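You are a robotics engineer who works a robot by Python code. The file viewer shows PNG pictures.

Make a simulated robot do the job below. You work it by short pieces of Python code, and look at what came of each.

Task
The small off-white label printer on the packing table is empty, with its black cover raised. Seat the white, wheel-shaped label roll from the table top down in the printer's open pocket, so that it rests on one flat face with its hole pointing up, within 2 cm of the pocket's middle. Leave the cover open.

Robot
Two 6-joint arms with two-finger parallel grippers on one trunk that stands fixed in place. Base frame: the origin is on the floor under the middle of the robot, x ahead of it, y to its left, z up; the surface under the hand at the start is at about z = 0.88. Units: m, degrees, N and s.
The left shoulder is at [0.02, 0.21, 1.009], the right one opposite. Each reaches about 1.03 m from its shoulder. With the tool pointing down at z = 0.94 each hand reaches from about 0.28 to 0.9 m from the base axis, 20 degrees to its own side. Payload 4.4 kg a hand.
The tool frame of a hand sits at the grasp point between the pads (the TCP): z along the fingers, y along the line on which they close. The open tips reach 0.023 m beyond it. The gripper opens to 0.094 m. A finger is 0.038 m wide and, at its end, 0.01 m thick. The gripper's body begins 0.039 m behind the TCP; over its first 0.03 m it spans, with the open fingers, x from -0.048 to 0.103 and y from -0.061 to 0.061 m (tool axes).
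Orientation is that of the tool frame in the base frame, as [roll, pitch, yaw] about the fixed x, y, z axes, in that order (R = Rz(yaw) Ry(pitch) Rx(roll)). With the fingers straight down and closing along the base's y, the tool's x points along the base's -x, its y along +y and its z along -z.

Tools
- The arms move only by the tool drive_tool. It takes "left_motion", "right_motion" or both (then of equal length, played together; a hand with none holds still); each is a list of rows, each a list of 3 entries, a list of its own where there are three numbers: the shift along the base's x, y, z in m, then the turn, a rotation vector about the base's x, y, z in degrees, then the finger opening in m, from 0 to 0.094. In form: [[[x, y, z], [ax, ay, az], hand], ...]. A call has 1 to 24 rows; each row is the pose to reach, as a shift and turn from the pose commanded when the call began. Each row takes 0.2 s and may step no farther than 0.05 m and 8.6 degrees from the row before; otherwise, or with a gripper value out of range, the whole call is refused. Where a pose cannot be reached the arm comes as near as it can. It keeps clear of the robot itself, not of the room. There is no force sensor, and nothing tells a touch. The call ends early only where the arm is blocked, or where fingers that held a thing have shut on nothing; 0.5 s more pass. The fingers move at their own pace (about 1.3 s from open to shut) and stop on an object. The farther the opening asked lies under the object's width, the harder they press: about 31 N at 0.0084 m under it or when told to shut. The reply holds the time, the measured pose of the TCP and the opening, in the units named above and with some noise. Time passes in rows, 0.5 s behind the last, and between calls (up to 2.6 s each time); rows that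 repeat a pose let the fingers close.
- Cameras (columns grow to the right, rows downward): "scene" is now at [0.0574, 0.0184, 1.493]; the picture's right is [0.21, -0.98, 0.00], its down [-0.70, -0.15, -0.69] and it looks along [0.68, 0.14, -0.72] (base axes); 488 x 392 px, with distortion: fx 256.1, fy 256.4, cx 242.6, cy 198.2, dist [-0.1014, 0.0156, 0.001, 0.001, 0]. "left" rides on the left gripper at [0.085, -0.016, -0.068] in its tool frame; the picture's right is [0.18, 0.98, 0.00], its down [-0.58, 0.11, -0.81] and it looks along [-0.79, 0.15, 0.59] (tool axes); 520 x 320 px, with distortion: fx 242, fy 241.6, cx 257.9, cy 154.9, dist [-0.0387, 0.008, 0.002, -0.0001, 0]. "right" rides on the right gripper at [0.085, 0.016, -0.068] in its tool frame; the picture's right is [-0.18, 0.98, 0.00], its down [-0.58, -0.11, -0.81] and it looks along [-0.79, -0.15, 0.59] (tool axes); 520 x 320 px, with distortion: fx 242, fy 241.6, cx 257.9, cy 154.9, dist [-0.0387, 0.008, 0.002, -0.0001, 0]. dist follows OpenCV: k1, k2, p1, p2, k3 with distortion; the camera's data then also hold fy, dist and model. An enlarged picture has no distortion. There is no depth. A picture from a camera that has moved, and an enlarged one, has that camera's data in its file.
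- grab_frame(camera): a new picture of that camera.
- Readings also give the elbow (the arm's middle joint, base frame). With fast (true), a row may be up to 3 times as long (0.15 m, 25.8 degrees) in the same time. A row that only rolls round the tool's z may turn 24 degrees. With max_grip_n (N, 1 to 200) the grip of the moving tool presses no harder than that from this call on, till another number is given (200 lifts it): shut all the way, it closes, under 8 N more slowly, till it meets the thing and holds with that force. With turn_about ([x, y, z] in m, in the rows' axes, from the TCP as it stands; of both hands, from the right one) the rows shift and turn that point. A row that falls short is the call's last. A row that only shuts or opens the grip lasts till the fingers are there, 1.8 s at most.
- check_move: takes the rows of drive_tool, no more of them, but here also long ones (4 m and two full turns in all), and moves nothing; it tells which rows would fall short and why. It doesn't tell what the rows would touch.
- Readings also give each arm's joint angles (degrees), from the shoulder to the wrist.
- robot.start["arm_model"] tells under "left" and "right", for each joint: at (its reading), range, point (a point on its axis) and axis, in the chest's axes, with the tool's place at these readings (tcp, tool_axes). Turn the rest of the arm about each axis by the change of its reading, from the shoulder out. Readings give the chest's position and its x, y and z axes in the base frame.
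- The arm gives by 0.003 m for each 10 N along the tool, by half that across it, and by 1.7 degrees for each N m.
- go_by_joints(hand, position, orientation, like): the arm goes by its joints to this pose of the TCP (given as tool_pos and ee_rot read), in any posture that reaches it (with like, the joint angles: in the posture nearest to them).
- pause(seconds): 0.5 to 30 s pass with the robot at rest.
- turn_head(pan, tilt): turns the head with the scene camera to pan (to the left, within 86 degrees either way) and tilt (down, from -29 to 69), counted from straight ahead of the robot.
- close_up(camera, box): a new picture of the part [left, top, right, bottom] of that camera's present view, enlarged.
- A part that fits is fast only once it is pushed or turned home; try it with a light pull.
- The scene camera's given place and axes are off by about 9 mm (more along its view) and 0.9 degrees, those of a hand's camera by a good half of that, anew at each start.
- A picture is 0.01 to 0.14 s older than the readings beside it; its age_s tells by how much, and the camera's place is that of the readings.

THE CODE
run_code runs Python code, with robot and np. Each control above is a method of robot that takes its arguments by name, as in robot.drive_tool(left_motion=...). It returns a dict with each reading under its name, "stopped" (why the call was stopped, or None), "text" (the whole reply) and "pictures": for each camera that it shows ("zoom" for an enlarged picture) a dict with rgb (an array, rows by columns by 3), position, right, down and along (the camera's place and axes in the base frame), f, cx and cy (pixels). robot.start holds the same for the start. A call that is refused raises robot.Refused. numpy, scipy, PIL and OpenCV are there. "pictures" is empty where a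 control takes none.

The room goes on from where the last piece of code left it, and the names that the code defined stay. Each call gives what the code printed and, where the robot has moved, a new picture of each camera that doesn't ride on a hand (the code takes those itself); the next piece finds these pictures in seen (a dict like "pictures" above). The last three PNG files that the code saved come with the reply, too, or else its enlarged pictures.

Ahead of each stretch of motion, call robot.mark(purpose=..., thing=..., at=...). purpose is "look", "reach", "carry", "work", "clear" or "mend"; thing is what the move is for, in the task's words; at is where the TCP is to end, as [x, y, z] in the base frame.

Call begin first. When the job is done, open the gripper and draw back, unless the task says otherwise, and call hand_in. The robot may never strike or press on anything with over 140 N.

Request:
begin()

```text
The code runs in /workdir/runs/start0.
clock: 0.0
left_tool_pos: [0.5471, 0.2462, 1.1328]
left_ee_rot: [-179.8, 0.1, 180.0]
left_gripper_width: 0.0942
left_joint angles: [-14.4, 17.3, 0.0, 104.7, -21.4, 64.8, 24.7]
left_elbow: [0.1922, 0.3195, 1.4312]
right_tool_pos: [0.6942, -0.2316, 1.1176]
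right_ee_rot: [-180.0, -0.1, 179.9]
right_gripper_width: 0.094
right_joint angles: [-12.2, 35.9, 0.0, 76.0, -20.5, 73.5, 19.0]
right_elbow: [0.3213, -0.2712, 1.3645]
chest position: [-0.0001, -0.0006, 1.0099]
chest axes: [[1.0, 0.0, 0.0], [0.0, 1.0, 0.0], [0.0, 0.0, 1.0]]
head pan, tilt: [11.9, 46.0]
at 0 s; pictures: scene
```

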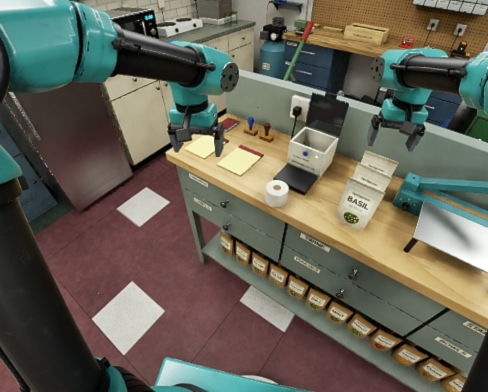

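```python
from PIL import Image
import cv2
print(robot.start.keys())
print(robot.start['text'])
print(robot.start['arm_model'])
def sv(p,name,s=1):
    im=Image.fromarray(p['rgb'])
    if s!=1: im=im.resize((int(im.width*s),int(im.height*s)),Image.LANCZOS)
    im.save(name)
def info(p):
    print({k:v for k,v in p.items() if k!='rgb'}, p['rgb'].shape)
S0=robot.start['pictures']['scene']; info(S0)
z=robot.close_up(camera='scene',box=[250,85,370,215]); Z0=z['pictures']['zoom']; info(Z0); sv(Z0,'z0.png')
l=robot.grab_frame(camera='left'); L0=l['pictures']['left']; info(L0); sv(L0,'l0.png',2)
r=robot.grab_frame(camera='right'); R0=r['pictures']['right']; info(R0); sv(R0,'r0.png',2)
```

```text
dict_keys(['stopped', 'text', 'clock', 'left_tool_pos', 'left_ee_rot', 'left_gripper_width', 'left_joint angles', 'left_elbow', 'right_tool_pos', 'right_ee_rot', 'right_gripper_width', 'right_joint angles', 'right_elbow', 'chest position', 'chest axes', 'head pan, tilt', 'pictures', 'arm_model'])
clock: 0.0
left_tool_pos: [0.5471, 0.2462, 1.1328]
left_ee_rot: [-179.8, 0.1, 180.0]
left_gripper_width: 0.0942
left_joint angles: [-14.4, 17.3, 0.0, 104.7, -21.4, 64.8, 24.7]
left_elbow: [0.1922, 0.3195, 1.4312]
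right_tool_pos: [0.6942, -0.2316, 1.1176]
right_ee_rot: [-180.0, -0.1, 179.9]
right_gripper_width: 0.094
right_joint angles: [-12.2, 35.9, 0.0, 76.0, -20.5, 73.5, 19.0]
right_elbow: [0.3213, -0.2712, 1.3645]
chest position: [-0.0001, -0.0006, 1.0099]
chest axes: [[1.0, 0.0, 0.0], [0.0, 1.0, 0.0], [0.0, 0.0, 1.0]]
head pan, tilt: [11.9, 46.0]
{'left': {'at': [-14.45, 17.26, 0.0, 104.66, -21.39, 64.78, 24.73], 'range': [[-129.0, 129.0], [-84.0, 118.0], [0.0, 0.0], [2.0, 147.0], [-164.0, 164.0], [-115.0, 115.0], [-172.0, 172.0]], 'point': [[0.02, 0.1484, -0.1677], [0.02, 0.2096, 0.0], [0.0603, 0.2458, 0.1294], [0.1923, 0.3169, 0.4233], [0.3107, 0.2787, 0.4076], [0.5473, 0.247, 0.3006], [0.5474, 0.2468, 0.2306]], 'axis': [[0.0, 0.3429, 0.9394], [0.2495, 0.9097, -0.3321], [0.0, 0.0, 0.0], [0.2495, 0.9097, -0.3321], [-0.822, 0.3802, 0.424], [0.419, 0.908, -0.0019], [-0.0013, 0.0026, 1.0]], 'slides': [False, False, False, False, False, False, False], 'tcp': [0.5476, 0.2466, 0.1236], 'tool_axes': [[-1.0, 0.0007, -0.0013], [0.0007, 1.0, -0.0026], [0.0013, -0.0026, -1.0]]}, 'right': {'at': [-12.17, 35.91, 0.0, 76.01, -20.46, 73.53, 18.96], 'range': [[-129.0, 129.0], [-84.0, 118.0], [0.0, 0.0], [2.0, 147.0], [-164.0, 164.0], [-115.0, 115.0], [-172.0, 172.0]], 'point': [[0.02, -0.1484, -0.1677], [0.02, -0.2096, 0.0], [0.1004, -0.2323, 0.1127], [0.3205, -0.2704, 0.3554], [0.443, -0.2434, 0.3587], [0.6944, -0.2317, 0.2872], [0.6944, -0.2317, 0.2172]], 'axis': [[0.0, 0.3429, -0.9394], [-0.2108, 0.9183, 0.3352], [0.0, 0.0, 0.0], [-0.2108, 0.9183, 0.3352], [0.9069, 0.3117, -0.2835], [-0.325, 0.9457, 0.0001], [0.0, 0.0001, -1.0]], 'slides': [False, False, False, False, False, False, False], 'tcp': [0.6944, -0.2317, 0.1102], 'tool_axes': [[-1.0, 0.0, 0.0], [0.0, 1.0, 0.0001], [0.0, 0.0001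, -1.0]]}}
{'position': array([0.0574, 0.0184, 1.493 ]), 'right': array([ 0.2065, -0.9784,  0.    ]), 'down': array([-0.7044, -0.1487, -0.6941]), 'along': array([ 0.6791,  0.1433, -0.7199]), 'f': 256.1, 'cx': 242.6, 'cy': 198.2, 'fy': 256.4, 'dist': array([-0.1014,  0.0156,  0.001 ,  0.001 ,  0.    ]), 'model': 'radial', 'age_s': 0.04} (392, 488, 3)
{'position': array([0.0574, 0.0184, 1.493 ]), 'right': array([ 0.2065, -0.9784,  0.    ]), 'down': array([-0.7044, -0.1487, -0.6941]), 'along': array([ 0.6791,  0.1433, -0.7199]), 'f': 739.1, 'cx': 40.8, 'cy': 342.1, 'age_s': 0.04} (392, 488, 3)
{'position': array([0.4623, 0.2304, 1.2002]), 'right': array([-0.1838,  0.9829, -0.0024]), 'down': array([0.5796, 0.1104, 0.8074]), 'along': array([ 0.7939,  0.147 , -0.59  ]), 'f': 242.0, 'cx': 257.9, 'cy': 154.9, 'fy': 241.6, 'dist': array([-0.0387,  0.008 ,  0.002 , -0.0001,  0.    ]), 'model': 'radial', 'age_s': 0.03} (320, 520, 3)
{'position': array([ 0.6096, -0.2162,  1.1875]), 'right': array([ 0.1862,  0.9825, -0.0013]), 'down': array([ 0.5807, -0.109 ,  0.8068]), 'along': array([ 0.7925, -0.151 , -0.5908]), 'f': 242.0, 'cx': 257.9, 'cy': 154.9, 'fy': 241.6, 'dist': array([-0.0387,  0.008 ,  0.002 , -0.0001,  0.    ]), 'model': 'radial', 'age_s': 0.045} (320, 520, 3)
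at 0 s; pictures: z0.png, l0.png, r0.png
```

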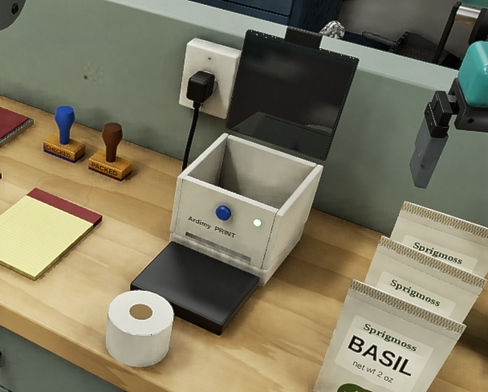

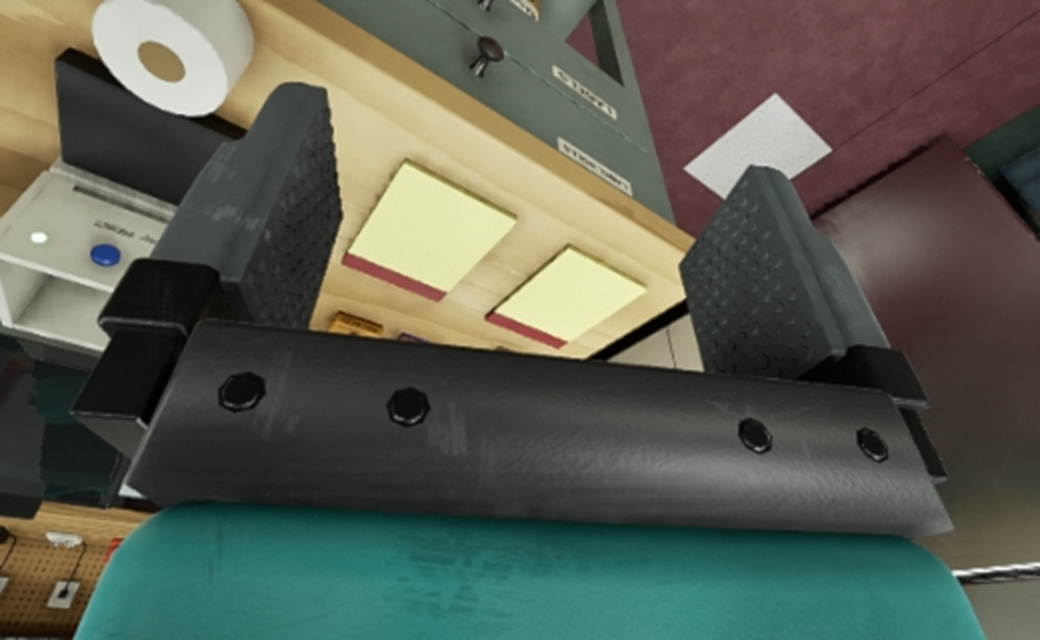

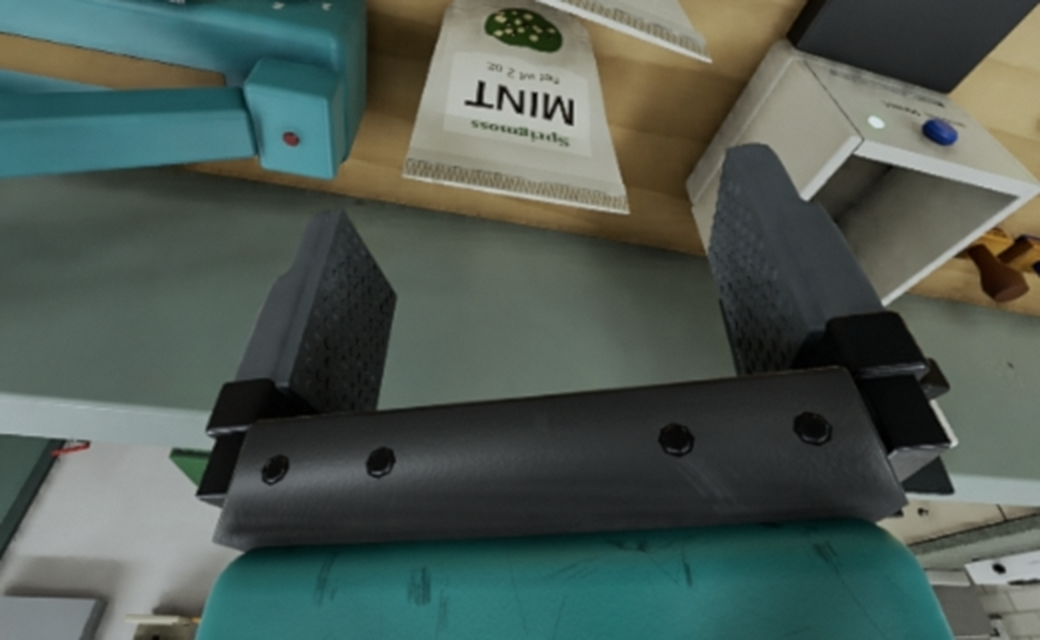

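```python
def zoom(cam,box,name,s=2):
    p=robot.close_up(camera=cam,box=box)['pictures']['zoom']; info(p); sv(p,name,s); return p
Z1=zoom('scene',[275,112,355,180],'z1.png')
Z2=zoom('scene',[250,156,330,220],'z2.png')
ZL=zoom('left',[0,0,200,190],'zl.png')
```

```text
{'position': array([0.0574, 0.0184, 1.493 ]), 'right': array([ 0.2065, -0.9784,  0.    ]), 'down': array([-0.7044, -0.1487, -0.6941]), 'along': array([ 0.6791,  0.1433, -0.7199]), 'f': 1417.1, 'cx': -166.6, 'cy': 492.2, 'age_s': 0.04} (392, 488, 3)
{'position': array([0.0574, 0.0184, 1.493 ]), 'right': array([ 0.2065, -0.9784,  0.    ]), 'down': array([-0.7044, -0.1487, -0.6941]), 'along': array([ 0.6791,  0.1433, -0.7199]), 'f': 1537.8, 'cx': -44.6, 'cy': 258.1, 'age_s': 0.04} (392, 488, 3)
{'position': array([0.4623, 0.2304, 1.2002]), 'right': array([-0.1838,  0.9829, -0.0024]), 'down': array([0.5796, 0.1104, 0.8074]), 'along': array([ 0.7939,  0.147 , -0.59  ]), 'f': 389.9, 'cx': 449.8, 'cy': 263.1, 'age_s': 0.03} (321, 520, 3)
at 0 s; pictures: z1.png, z2.png, zl.png
```

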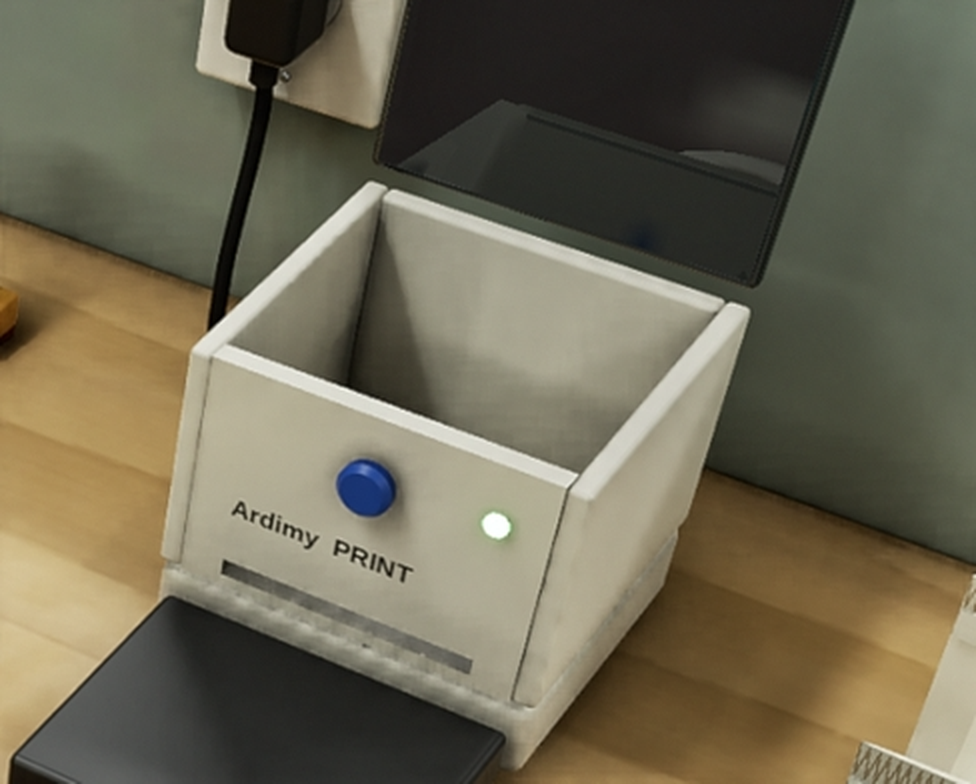

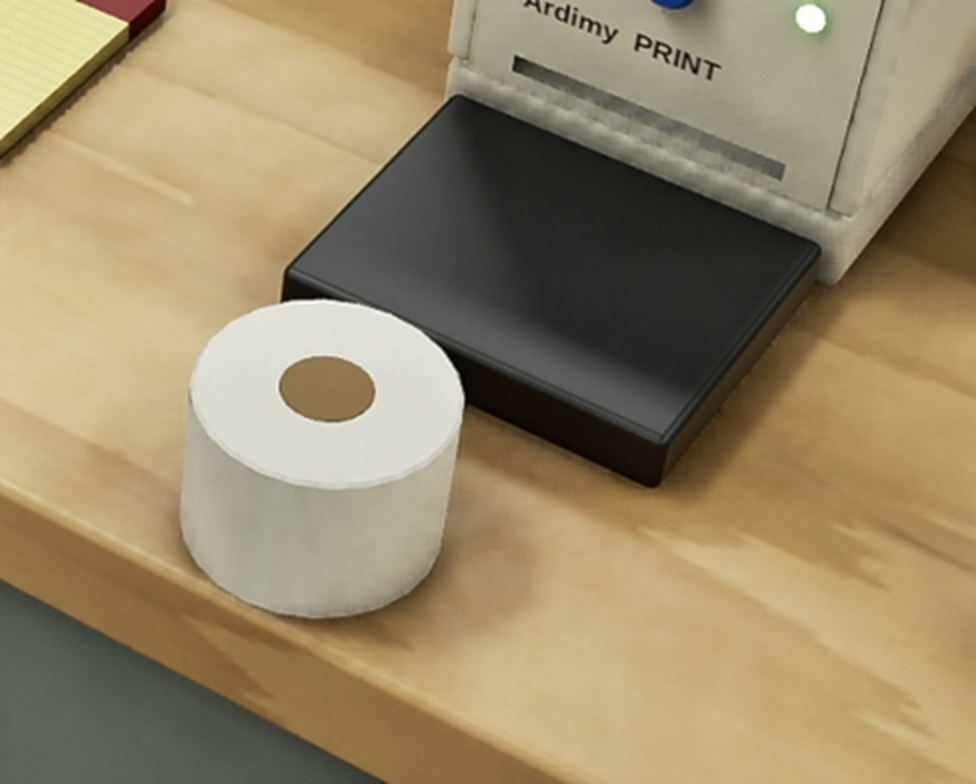

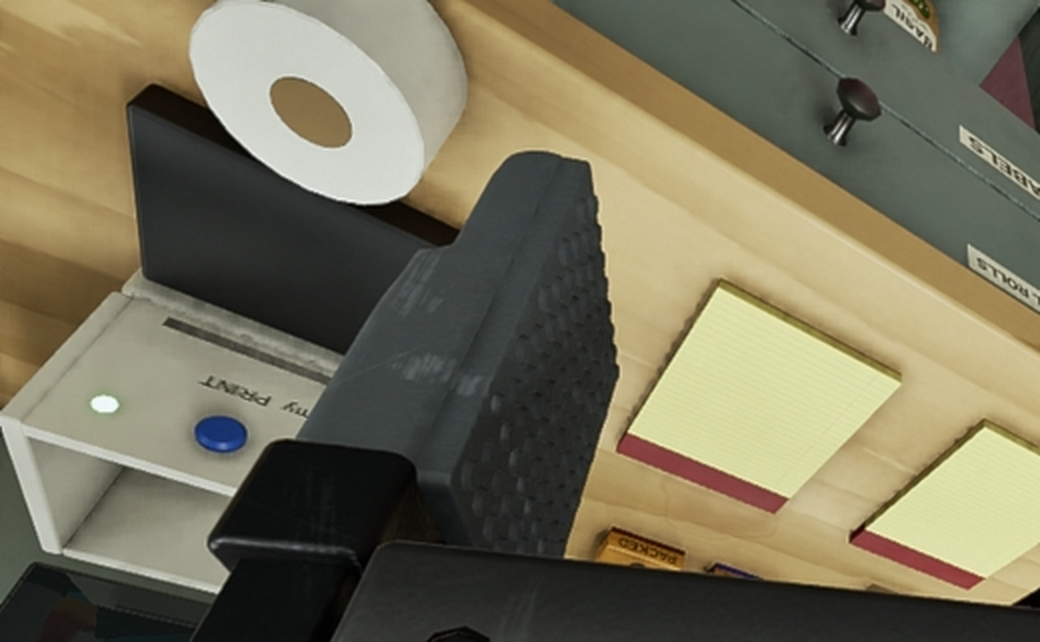

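```python
ZR=zoom('right',[330,0,520,160],'zr.png')
def ray(p,u,v,s=2):
    u=(u+0.5)/s-0.5; v=(v+0.5)/s-0.5
    if 'dist' in p:
        K=np.array([[p['f'],0,p['cx']],[0,p.get('fy',p['f']),p['cy']],[0,0,1]])
        x,y=cv2.undistortPoints(np.array([[[u,v]]],float),K,np.array(p['dist']))[0,0]
    else:
        x=(u-p['cx'])/p['f']; y=(v-p['cy'])/p['f']
    d=p['right']*x+p['down']*y+p['along']
    return np.array(p['position']),d/np.linalg.norm(d)
def onz(r,z):
    o,d=r; return o+d*(z-o[2])/d[2]
def tri(*rs):
    A=np.zeros((3,3));b=np.zeros(3)
    for o,d in rs:
        M=np.eye(3)-np.outer(d,d);A+=M;b+=M@o
    X=np.linalg.solve(A,b)
    return X.round(4),[round(float(np.linalg.norm(np.cross(X-o,d))),4) for o,d in rs]
np.set_printoptions(precision=4,suppress=True)
print('core',tri(ray(Z2,327,388),ray(ZL,311,111)))
print('button',tri(ray(Z1,365,489),ray(ZL,220,435)))
print('led',tri(ray(Z1,496,525),ray(ZL,104,404)))
print('tray FR top',tri(ray(Z2,665,443),ray(ZL,129,105)))
print('rim FR outer',tri(ray(Z1,585,499),ray(ZL,2,416)))
print('rim BR outer',tri(ray(Z1,749,309),ray(ZL,44,550)))
```

```text
{'position': array([ 0.6096, -0.2162,  1.1875]), 'right': array([ 0.1862,  0.9825, -0.0013]), 'down': array([ 0.5807, -0.109 ,  0.8068]), 'along': array([ 0.7925, -0.151 , -0.5908]), 'f': 460.7, 'cx': -11.5, 'cy': 311.2, 'age_s': 0.045} (321, 520, 3)
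core (array([0.6483, 0.0386, 0.9207]), [0.0145, 0.0145])
button (array([ 0.8045, -0.0439,  0.953 ]), [0.0131, 0.0131])
led (array([ 0.7883, -0.083 ,  0.9562]), [0.0139, 0.0139])
tray FR top (array([ 0.6814, -0.0552,  0.8861]), [0.0149, 0.0149])
rim FR outer (array([ 0.7788, -0.1053,  0.9765]), [0.0135, 0.0135])
rim BR outer (array([ 0.8963, -0.1602,  0.9747]), [0.0138, 0.0138])
at 0 s; pictures: zr.png
```

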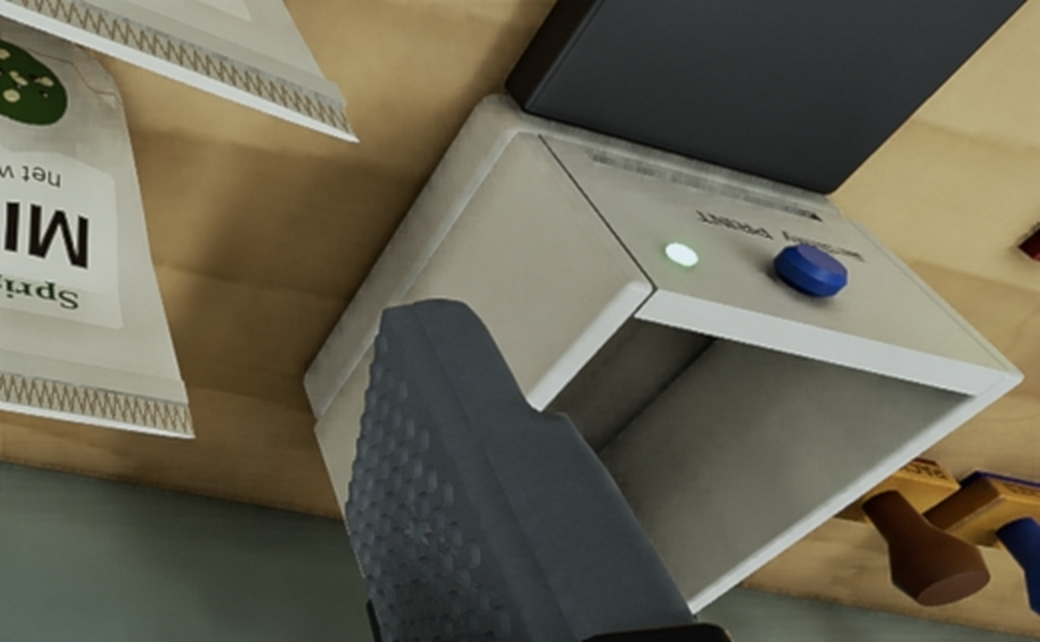

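```python
Z3=zoom('scene',[170,105,290,200],'z3.png')
ZL2=zoom('left',[150,0,350,190],'zl2.png')
ZL3=zoom('left',[0,70,100,185],'zl3.png')
```

```text
{'position': array([0.0574, 0.0184, 1.493 ]), 'right': array([ 0.2065, -0.9784,  0.    ]), 'down': array([-0.7044, -0.1487, -0.6941]), 'along': array([ 0.6791,  0.1433, -0.7199]), 'f': 1020.0, 'cx': 296.0, 'cy': 382.1, 'age_s': 0.04} (392, 488, 3)
{'position': array([0.4623, 0.2304, 1.2002]), 'right': array([-0.1838,  0.9829, -0.0024]), 'down': array([0.5796, 0.1104, 0.8074]), 'along': array([ 0.7939,  0.147 , -0.59  ]), 'f': 399.1, 'cx': 273.3, 'cy': 262.6, 'age_s': 0.03} (321, 520, 3)
{'position': array([0.4623, 0.2304, 1.2002]), 'right': array([-0.1838,  0.9829, -0.0024]), 'down': array([0.5796, 0.1104, 0.8074]), 'along': array([ 0.7939,  0.147 , -0.59  ]), 'f': 648.6, 'cx': 748.1, 'cy': 238.9, 'age_s': 0.03} (321, 520, 3)
at 0 s; pictures: z3.png, zl2.png, zl3.png
```

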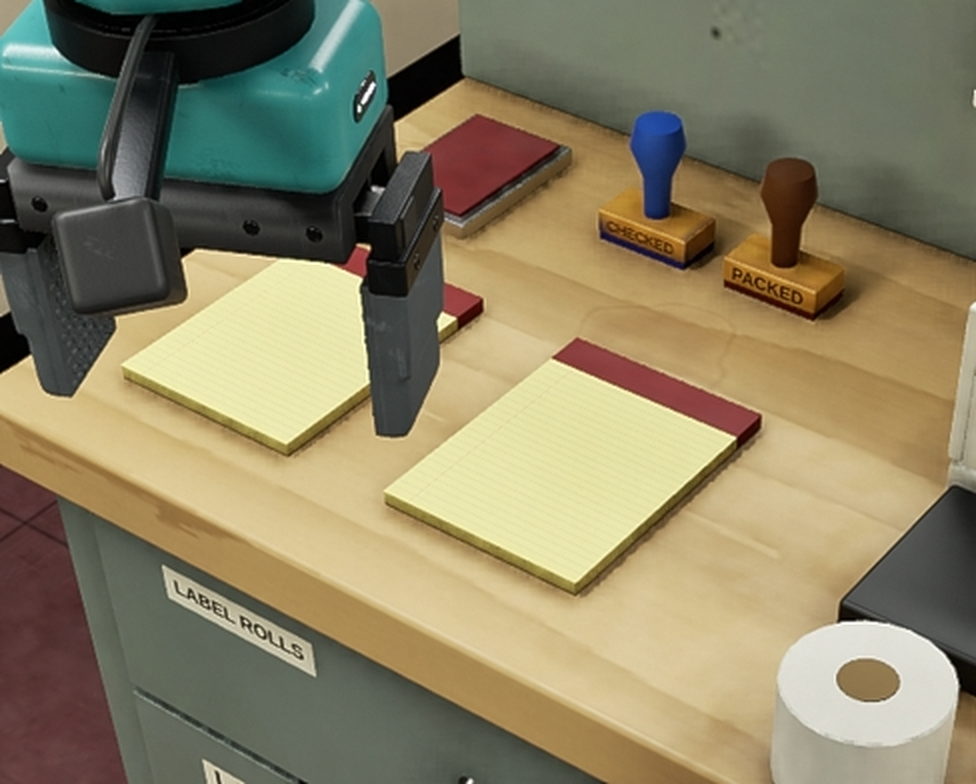

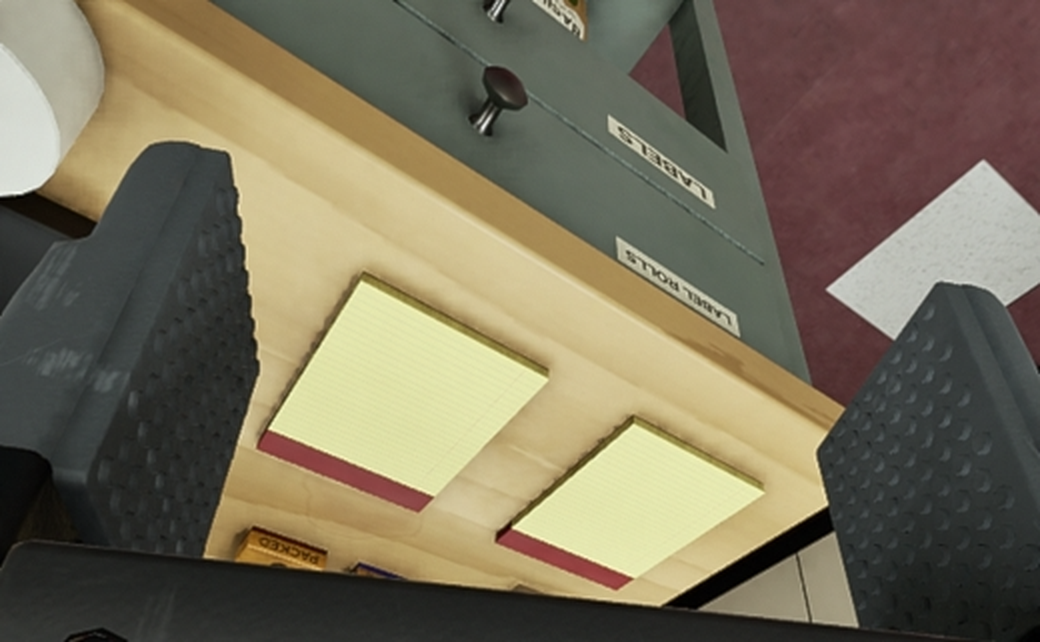

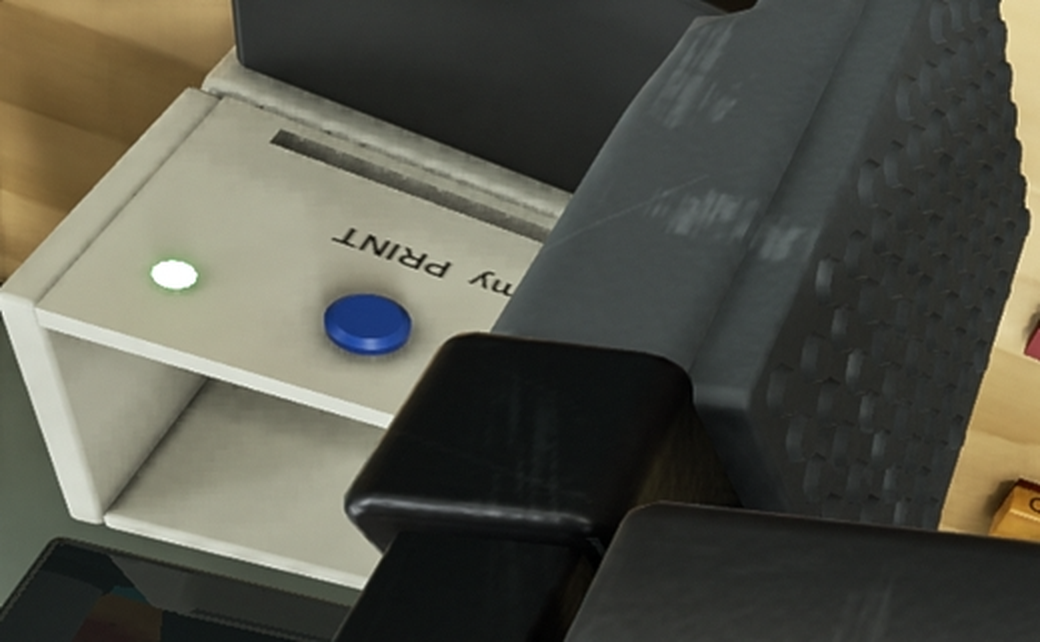

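```python
from scipy.optimize import least_squares
from scipy.spatial.transform import Rotation as Rot
def corr(p,c):
    M=np.stack([p['right'],p['down'],p['along']],1)
    M2=M@Rot.from_rotvec(c[3:]).as_matrix()
    q=dict(p); q['position']=np.array(p['position'])+M@c[:3]; q['right'],q['down'],q['along']=M2.T
    return q
def proj(p,X,s=2):
    d=np.atleast_2d(X)-p['position']; x=d@p['right']/(d@p['along']); y=d@p['down']/(d@p['along'])
    if 'dist' in p:
        k1,k2,p1,p2,k3=p['dist']; r2=x*x+y*y; g=1+k1*r2+k2*r2*r2
        x,y=x*g+2*p1*x*y+p2*(r2+2*x*x), y*g+p1*(r2+2*y*y)+2*p2*x*y
    u=x*p['f']+p['cx']; v=y*p.get('fy',p['f'])+p['cy']
    return np.squeeze(np.stack([(u+.5)*s-.5,(v+.5)*s-.5],1))
obs={
'core':[('s',Z2,327,388),('l',ZL,311,111)],
'led':[('s',Z1,496,525),('l',ZL3,174,274),('r',ZR,681,255)],
'button':[('s',Z1,364,490),('l',ZL3,367,317),('r',ZR,812,263)],
'trayFR':[('s',Z2,665,443),('l',ZL,129,105)],
'fwFRo':[('s',Z1,568,488),('l',ZL3,36,305),('r',ZR,657,290)],
'inFR':[('s',Z1,579,474),('l',ZL3,43,328),('r',ZR,634,316)],
'inFL':[('s',Z1,227,345),('r',ZR,974,396)],
'fwFLo':[('s',Z1,213,356),('r',ZR,1007,373)],
'inBR':[('s',Z1,716,312),('l',ZL3,105,513)],
'slotR':[('s',Z1,472,660),('l',ZL3,269,142)],
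'slotL':[('s',Z1,223,560),('r',ZR,824,221)],
'p1FR':[('s',Z3,576,584),('l',ZL2,360,279)],
'p1FL':[('s',Z3,385,493),('l',ZL2,549,378)],
'p1BL':[('s',Z3,577,338),('l',ZL2,420,512)],
'p1BR':[('s',Z3,762,414),('l',ZL2,257,448)],
'p2FR':[('s',Z3,287,445),('l',ZL2,634,423)],
'p2FL':[('s',Z3,122,367),('l',ZL2,764,491)],
'p2BR':[('s',Z3,483,298),('l',ZL2,497,540)],
'lrBR':[('s',Z3,316,677),('l',ZL2,616,236)],
'lrBL':[('s',Z3,167,597),('l',ZL2,736,315)],
}
def BA(obs,extra=None):
    names=list(obs); ci={'s':0,'l':1,'r':2}
    X0=np.array([tri(*[ray(p,u,v) for _,p,u,v in obs[n]])[0] if len(obs[n])>1 else onz(ray(*obs[n][0][1:]),0.95) for n in names])
    sig=np.array([[.005,.005,.008]+[np.radians(.55)]*3]+[[.003,.003,.004]+[np.radians(.32)]*3]*2)
    def res(x):
        C=x[:18].reshape(3,6); X=x[18:].reshape(-1,3); r=list((C/sig).ravel())
        for n,P in zip(names,X):
            for c,p,u,v in obs[n]:
                r+=list((proj(corr(p,C[ci[c]]),P)-[u,v])/1.5)
        if extra: r+=list(extra(dict(zip(names,X))))
        return np.array(r)
    s=least_squares(res,np.r_[np.zeros(18),X0.ravel()],x_scale=0.01)
    C=s.x[:18].reshape(3,6); X=dict(zip(names,s.x[18:].reshape(-1,3)))
    sd=np.sqrt(np.diag(np.linalg.pinv(s.jac.T@s.jac)))[18:].reshape(-1,3)
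    print('cost',s.cost); print(np.c_[C[:,:3]*1000,np.degrees(C[:,3:])])
    for n,e in zip(names,sd): print(n,X[n],e,[tuple((proj(corr(p,C[ci[c]]),X[n])-[u,v]).round(1).tolist()) for c,p,u,v in obs[n]])
    return dict(zip('slr',C)),X
C,X=BA(obs)
```

```text
cost 17.752498103136322
[[-7.3295  4.9015 13.4297 -0.4377 -0.7597 -0.0413]
 [ 0.0842  6.1605  3.5075 -0.1683  0.2935 -0.5515]
 [-4.4371 -3.2721 -4.2389  0.2249 -0.0123 -0.0001]]
core [0.6449 0.0504 0.9221] [0.0033 0.0027 0.0039] [(-0.5, 0.8), (-0.6, 1.0)]
led [ 0.7744 -0.0623  0.9631] [0.004  0.0027 0.0039] [(0.7, -0.7), (0.4, 0.3), (-0.1, -1.0)]
button [ 0.7866 -0.0238  0.9601] [0.0041 0.0027 0.0038] [(1.2, 2.0), (0.4, 0.6), (0.9, 1.0)]
trayFR [ 0.6765 -0.04    0.8898] [0.0035 0.0028 0.0042] [(-0.1, 0.3), (-0.2, 0.4)]
fwFRo [ 0.7684 -0.0784  0.9831] [0.0039 0.0027 0.0037] [(-0.5, -0.3), (-0.1, 1.1), (-0.6, -1.2)]
inFR [ 0.7758 -0.0812  0.9836] [0.004  0.0027 0.0037] [(-1.2, -1.5), (-0.4, -2.0), (-0.3, 0.9)]
inFL [0.8231 0.0236 0.9818] [0.0045 0.0027 0.0037] [(-0.0, -0.0), (-0.0, -0.0)]
fwFLo [0.8159 0.0272 0.9819] [0.0044 0.0027 0.0037] [(0.1, 0.6), (0.2, 0.6)]
inBR [ 0.8714 -0.1234  0.9822] [0.0049 0.003  0.0041] [(-0.0, 0.1), (-0.0, 0.1)]
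slotR [ 0.7731 -0.0649  0.9126] [0.0041 0.0028 0.0042] [(0.0, -0.1), (0.0, -0.1)]
slotL [0.8102 0.0143 0.9105] [0.0045 0.0028 0.0044] [(-0.1, -0.5), (-0.2, -0.5)]
p1FR [0.7273 0.1871 0.8762] [0.0043 0.0032 0.0048] [(0.3, -0.3), (0.3, -0.4)]
p1FL [0.7802 0.292  0.8687] [0.0065 0.004  0.0065] [(0.3, -0.3), (0.4, -0.3)]
p1BL [0.912  0.2285 0.876 ] [0.0074 0.0038 0.006 ] [(0.1, -0.6), (0.2, -0.9)]
p1BR [0.8654 0.1258 0.8776] [0.0055 0.0032 0.005 ] [(-0.0, 0.1), (-0.0, 0.1)]
p2FR [0.8082 0.3502 0.8667] [0.0094 0.0053 0.0088] [(0.2, -0.2), (0.3, -0.2)]
p2FL [0.8722 0.4643 0.8514] [0.0226 0.0132 0.0187] [(-0.3, -0.1), (-0.4, -0.1)]
p2BR [0.9383 0.2851 0.8745] [0.0097 0.0045 0.0073] [(-0.1, 0.4), (-0.1, 0.6)]
lrBR [0.7466 0.3263 0.7723] [0.0055 0.0044 0.0069] [(0.0, -0.0), (0.1, -0.0)]
lrBL [0.7918 0.4229 0.7684] [0.0077 0.006  0.0089] [(0.1, -0.0), (0.1, -0.0)]
at 0 s; pictures: none, as the robot has not moved
```

```python
def extra(X):
    r=[]
    for grp,s in ((['p1FR','p1FL','p2FR','p2FL'],0.0005),(['p1BL','p1BR','p2BR'],0.0005),(['p1FR','p1BR'],0.001),(['inFR','inFL','inBR','fwFRo','fwFLo'],0.0005),(['slotR','slotL'],0.0005),(['lrBR','lrBL'],0.0007)):
        z=np.array([X[n][2] for n in grp]); r+=list((z-z.mean())/s)
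    return r
C,X=BA(obs,extra)
z1=corr(Z1,C['s']); z2=corr(Z2,C['s']); zl=corr(ZL,C['l']); zr=corr(ZR,C['r']); z3=corr(Z3,C['s'])
zt=X['core'][2]
pts=np.array([onz(ray(z2,u,v),zt) for u,v in [(189,388),(464,400),(325,299),(335,489),(230,455),(425,462),(225,327),(420,330)]])
print(np.linalg.norm(pts-X['core'],axis=1))
zr_=X['inFR'][2]
for n,(u,v) in dict(inFR=(579,474),inFL=(227,345),inBL=(384,199),inBR=(716,312),oFL=(190,352),oFR=(587,501),oBR=(751,309),oBL=(370,180)).items(): print(n,onz(ray(z1,u,v),zr_))
def height(p,u,v,xy):
    o,d=ray(p,u,v); t=(np.array(xy[:2])-o[:2])@d[:2]/(d[:2]@d[:2]); return o+t*d
print('wall bottom',height(z1,512,699,X['fwFRo']), height(z1,178,563,X['fwFLo']))
print('printer bottom',height(z1,520,770,onz(ray(z1,587,501),zr_)))
print('tray bottom',height(z2,657,487,X['trayFR']))
print('pad bottom',height(z3,576,595,X['p1FR']))
print('roll bottom',height(z2,318,617,pts[3]))
```

```text
cost 22.4972268687738
[[-8.5311  5.133  15.3608 -0.2762 -0.749   0.1527]
 [ 0.016   5.785   4.1201 -0.3974  0.2915 -0.5299]
 [-4.8427 -2.6774 -5.0793  0.2156  0.2091  0.1031]]
core [0.6451 0.0518 0.9238] [0.0032 0.0024 0.0038] [(-0.5, 0.9), (-0.7, 1.2)]
led [ 0.7744 -0.061   0.9642] [0.0039 0.0025 0.0036] [(0.5, -0.6), (0.3, 0.2), (-0.1, -0.8)]
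button [ 0.7864 -0.0226  0.9615] [0.004  0.0025 0.0036] [(0.7, 2.3), (0.1, 0.7), (0.8, 1.1)]
trayFR [ 0.6768 -0.0384  0.8911] [0.0035 0.0025 0.004 ] [(-0.1, 0.2), (-0.1, 0.2)]
fwFRo [ 0.7684 -0.0772  0.9841] [0.0039 0.0025 0.0035] [(-0.6, -0.1), (-0.1, 1.1), (-0.7, -1.2)]
inFR [ 0.7759 -0.08    0.9844] [0.0039 0.0025 0.0035] [(-1.2, -1.2), (-0.0, -2.1), (-0.8, 0.7)]
inFL [0.8223 0.0244 0.9839] [0.0044 0.0026 0.0035] [(0.1, -0.2), (0.1, -0.1)]
fwFLo [0.8151 0.028  0.984 ] [0.0043 0.0026 0.0035] [(0.1, 0.5), (0.2, 0.5)]
inBR [ 0.8708 -0.122   0.9836] [0.0048 0.0029 0.0036] [(-0.7, -0.7), (-0.7, 0.2)]
slotR [ 0.7736 -0.0638  0.9134] [0.0041 0.0026 0.004 ] [(0.7, 0.2), (0.6, -0.3)]
slotL [0.8093 0.0152 0.913 ] [0.0044 0.0026 0.0041] [(0.6, -0.6), (0.4, -0.2)]
p1FR [0.7275 0.1877 0.8784] [0.004  0.003  0.0045] [(0.5, 0.3), (0.6, 0.1)]
p1FL [0.7732 0.2899 0.8783] [0.0045 0.0037 0.0045] [(-0.6, -0.9), (-0.7, -0.8)]
p1BL [0.9118 0.2287 0.8788] [0.0056 0.0036 0.0045] [(0.1, -0.2), (0.1, -0.3)]
p1BR [0.8667 0.1264 0.8788] [0.0051 0.003  0.0045] [(0.4, 0.6), (0.5, 0.5)]
p2FR [0.7986 0.3462 0.8783] [0.0048 0.0042 0.0045] [(-0.3, -0.5), (-0.4, -0.5)]
p2FL [0.8432 0.4475 0.8783] [0.0054 0.0052 0.0045] [(0.2, -0.7), (0.3, -0.9)]
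p2BR [0.9363 0.2846 0.8788] [0.0059 0.004  0.0045] [(-0.4, 0.9), (-0.5, 1.3)]
lrBR [0.7453 0.3258 0.7778] [0.005  0.0042 0.0062] [(0.3, 0.1), (0.4, 0.0)]
lrBL [0.7871 0.4197 0.7778] [0.0056 0.0052 0.0062] [(0.5, -0.2), (0.6, -0.2)]
[0.0355 0.0353 0.0346 0.0362 0.0358 0.035  0.0342 0.0347]
inFR [ 0.7754 -0.0804  0.9844]
inFL [0.8215 0.0244 0.9844]
inBL [ 0.9157 -0.0189  0.9844]
inBR [ 0.8692 -0.1219  0.9844]
oFL [0.8155 0.0351 0.9844]
oFR [ 0.7627 -0.0826  0.9844]
oBR [ 0.873  -0.1326  0.9844]
oBL [ 0.9267 -0.0139  0.9844]
wall bottom [ 0.7684 -0.0775  0.9045] [0.8151 0.0293 0.9049]
printer bottom [ 0.7624 -0.0846  0.8817]
tray bottom [ 0.6768 -0.039   0.8744]
pad bottom [0.7275 0.188  0.8721]
roll bottom [0.6095 0.0455 0.8756]
at 0 s; pictures: none, as the robot has not moved
```

```python
yaw=np.radians(-24.0); ef=np.array([np.cos(yaw),np.sin(yaw),0]); el=np.array([-np.sin(yaw),np.cos(yaw),0]); ez=np.array([0,0,1.])
PC=np.array([0.8455,-0.0492,0.984])
def onplane(r,P,n):
    o,d=r; return o+d*((P-o)@n)/(d@n)
def loc(P): d=P-PC; return np.array([d@ef,d@el,P[2]])
for u,v in [(712,340),(600,450)]: print('floor',loc(onplane(ray(zr,u,v),X['inFL'],el)))
z0=corr(Z0,C['s'])
for u,v,s in [(247,30,1),(359,58,-1),(227,128,1),(325,161,-1)]: print('cover',loc(onplane(ray(z0,u,v,1),PC+s*0.063*el,el)))
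Z4=zoom('scene',[350,40,470,160],'z4.png')
Z5=zoom('scene',[150,40,260,165],'z5.png')
Z6=zoom('scene',[320,135,420,235],'z6.png')
def Rtool(yawd,tilt):
    y=np.radians(yawd); e=np.array([-np.sin(y),np.cos(y),0])
    return Rot.from_rotvec(-np.radians(tilt)*e)*Rot.from_euler('xyz',[180,0,180+yawd],degrees=True)
print(Rtool(-24,12).as_matrix())
for hand in ('right','left'):
    p0=np.array(robot.start[hand+'_tool_pos']); r0=Rot.from_euler('xyz',robot.start[hand+'_ee_rot'],degrees=True)
    for t in (0,8,12,16):
        rv=(Rtool(-24,t)*r0.inv()).as_rotvec(degrees=True)
        rows=[[list(np.array(P)-p0),list(rv),0.094] for P in ([0.645,0.052,1.03],[0.645,0.052,0.924],[0.68,0.03,1.055],[0.8455,-0.0492,1.055],[0.8455,-0.0492,0.955])]
        print(hand,t,robot.check_move(**{hand+'_motion':rows})['text'])
```

```text
floor [-0.0095  0.0578  0.904 ]
floor [0.0453 0.0578 0.905 ]
cover [0.0654 0.063  1.1124]
cover [ 0.0786 -0.063   1.1085]
cover [0.0612 0.063  0.9904]
cover [ 0.0682 -0.063   0.9855]
{'position': array([0.0574, 0.0184, 1.493 ]), 'right': array([ 0.2065, -0.9784,  0.    ]), 'down': array([-0.7044, -0.1487, -0.6941]), 'along': array([ 0.6791,  0.1433, -0.7199]), 'f': 714.8, 'cx': -267.5, 'cy': 500.3, 'age_s': 0.04} (392, 488, 3)
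{'position': array([0.0574, 0.0184, 1.493 ]), 'right': array([ 0.2065, -0.9784,  0.    ]), 'down': array([-0.7044, -0.1487, -0.6941]), 'along': array([ 0.6791,  0.1433, -0.7199]), 'f': 747.7, 'cx': 361.0, 'cy': 488.7, 'age_s': 0.04} (392, 488, 3)
{'position': array([0.0574, 0.0184, 1.493 ]), 'right': array([ 0.2065, -0.9784,  0.    ]), 'down': array([-0.7044, -0.1487, -0.6941]), 'along': array([ 0.6791,  0.1433, -0.7199]), 'f': 950.7, 'cx': -249.2, 'cy': 248.4, 'age_s': 0.04} (392, 488, 3)
[[-0.8936  0.4067  0.1899]
 [ 0.3978  0.9135 -0.0846]
 [-0.2079  0.     -0.9781]]
right 0 right hand would fall short: row 4, 5 (row 4: the arm is stretched; short by 0.029 m and 0.0 degrees; no clear posture reaches the last pose from here; it does with the tool turned by [11.0, -28.0, 0.0] degrees about the base axes)
right 8 every row is in reach
right 12 every row is in reach
right 16 every row is in reach
left 0 left hand would fall short: row 4, 5 (row 4: the arm is stretched; short by 0.05 m and 0.0 degrees; no clear posture reaches the last pose from here; it does with the tool turned by [-12.0, -27.0, 0.0] degrees about the base axes)
left 8 left hand would fall short: row 4, 5 (row 4: the arm is stretched; short by 0.024 m and 0.0 degrees; no clear posture reaches the last pose from here; it does with the tool turned by [11.0, -28.0, 3.0] degrees about the base axes)
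left 12 left hand would fall short: row 4 (row 4: the arm is stretched; short by 0.011 m and 0.0 degrees; another posture of the arm reaches the last pose)
left 16 every row is in reach
at 0 s; pictures: scene, z4.png, z5.png, z6.png
```

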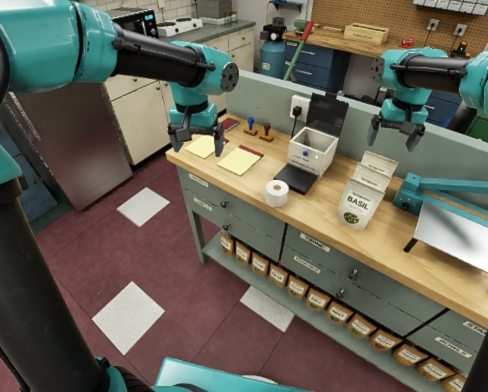

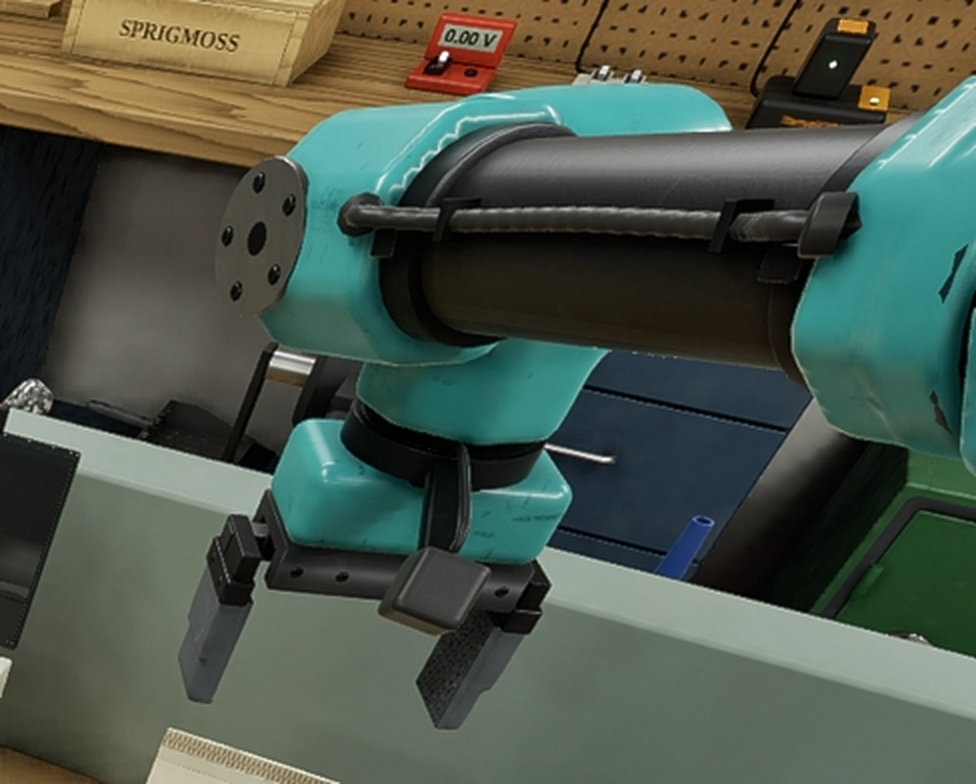

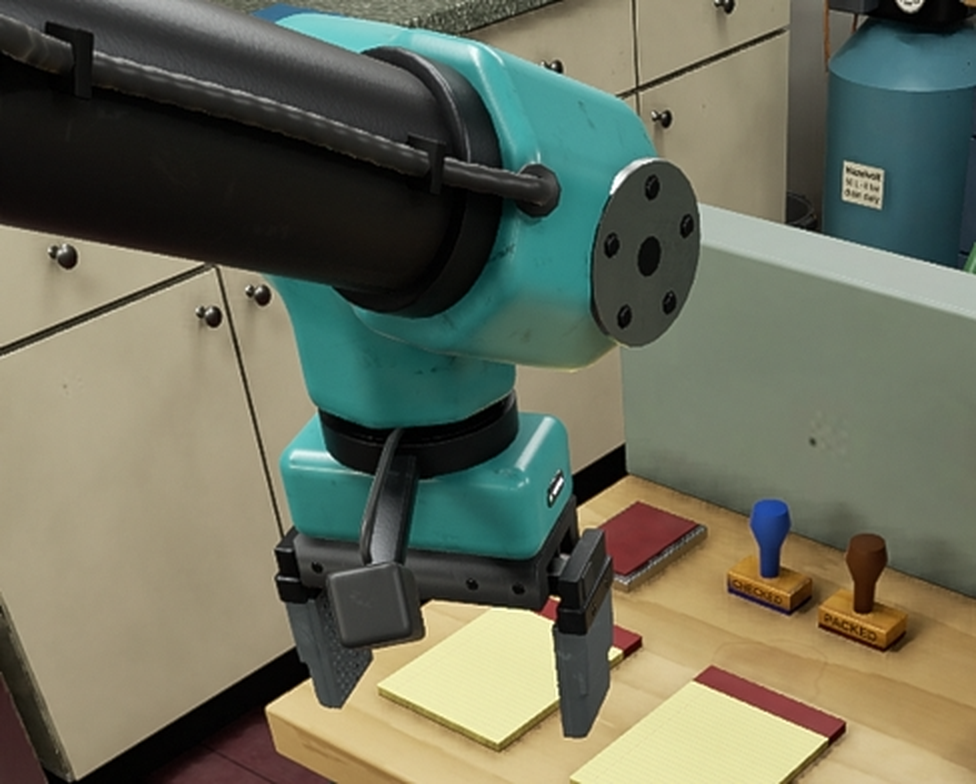

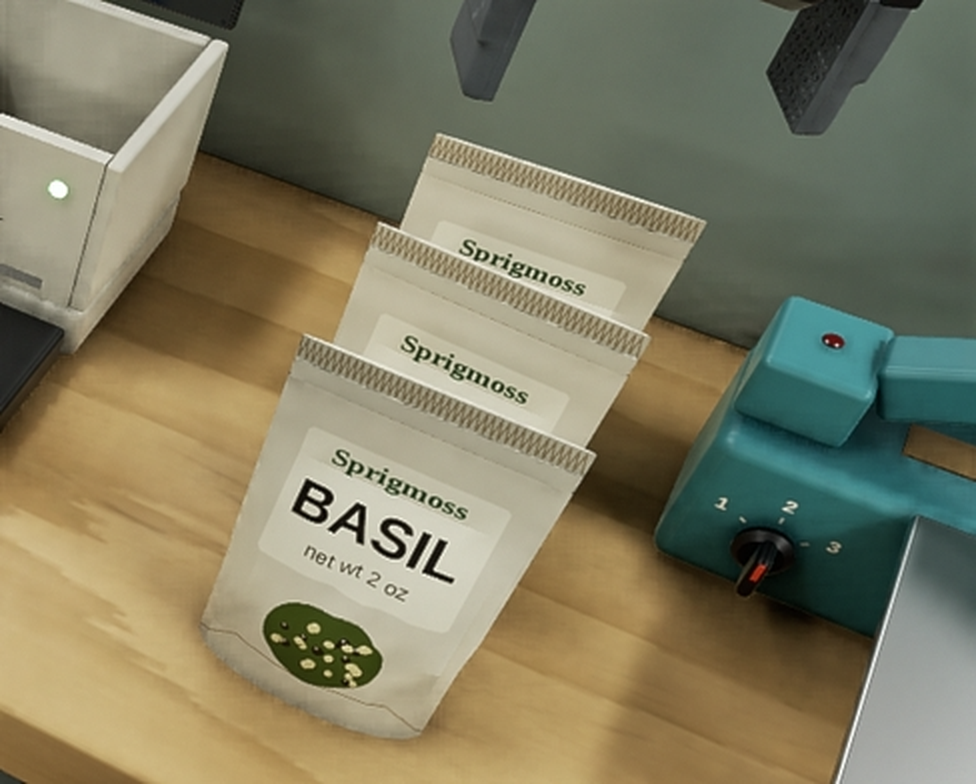

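```python
z6=corr(Z6,C['s']); z4=corr(Z4,C['s']); z5=corr(Z5,C['s'])
print(tri(ray(z6,438,133),ray(zr,193,438)), tri(ray(z6,378,223),ray(zr,358,141)))
print(onz(ray(z6,303,334),1.02),onz(ray(z6,596,452),1.02))
# finger tips seen by the scene camera
print('R tips',[onz(ray(z6,u,v),1.1176-0.023) for u,v in [(466,97),(492,100),(793,133),(824,134)]])
print('L tips',[onz(ray(z3,u,v),1.1328-0.023) for u,v in [(45,393),(73,396),(377,435),(407,436)]])
F1=zoom('right',[90,90,230,240],'f1.png')
F2=zoom('right',[340,60,490,230],'f2.png')
F3=zoom('scene',[360,100,430,156],'f3.png')
```

```text
(array([ 0.7573, -0.1975,  1.0254]), [0.0005, 0.0005]) (array([ 0.6936, -0.169 ,  1.0245]), [0.0005, 0.0005])
[ 0.6272 -0.1387  1.02  ] [ 0.5847 -0.2309  1.02  ]
R tips [array([ 0.6743, -0.175 ,  1.0946]), array([ 0.6742, -0.1835,  1.0946]), array([ 0.6739, -0.2794,  1.0946]), array([ 0.6753, -0.2894,  1.0946])]
L tips [array([0.5243, 0.3037, 1.1098]), array([0.5246, 0.2947, 1.1098]), array([0.5243, 0.1986, 1.1098]), array([0.5256, 0.1898, 1.1098])]
{'position': array([ 0.6096, -0.2162,  1.1875]), 'right': array([ 0.1862,  0.9825, -0.0013]), 'down': array([ 0.5807, -0.109 ,  0.8068]), 'along': array([ 0.7925, -0.151 , -0.5908]), 'f': 506.4, 'cx': 468.5, 'cy': 139.5, 'age_s': 0.045} (321, 520, 3)
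{'position': array([ 0.6096, -0.2162,  1.1875]), 'right': array([ 0.1862,  0.9825, -0.0013]), 'down': array([ 0.5807, -0.109 ,  0.8068]), 'along': array([ 0.7925, -0.151 , -0.5908]), 'f': 440.6, 'cx': 11.6, 'cy': 180.5, 'age_s': 0.045} (321, 520, 3)
{'position': array([0.0574, 0.0184, 1.493 ]), 'right': array([ 0.2065, -0.9784,  0.    ]), 'down': array([-0.7044, -0.1487, -0.6941]), 'along': array([ 0.6791,  0.1433, -0.7199]), 'f': 1543.3, 'cx': -724.6, 'cy': 644.3, 'age_s': 0.04} (392, 488, 3)
at 0 s; pictures: f1.png, f2.png, f3.png
```

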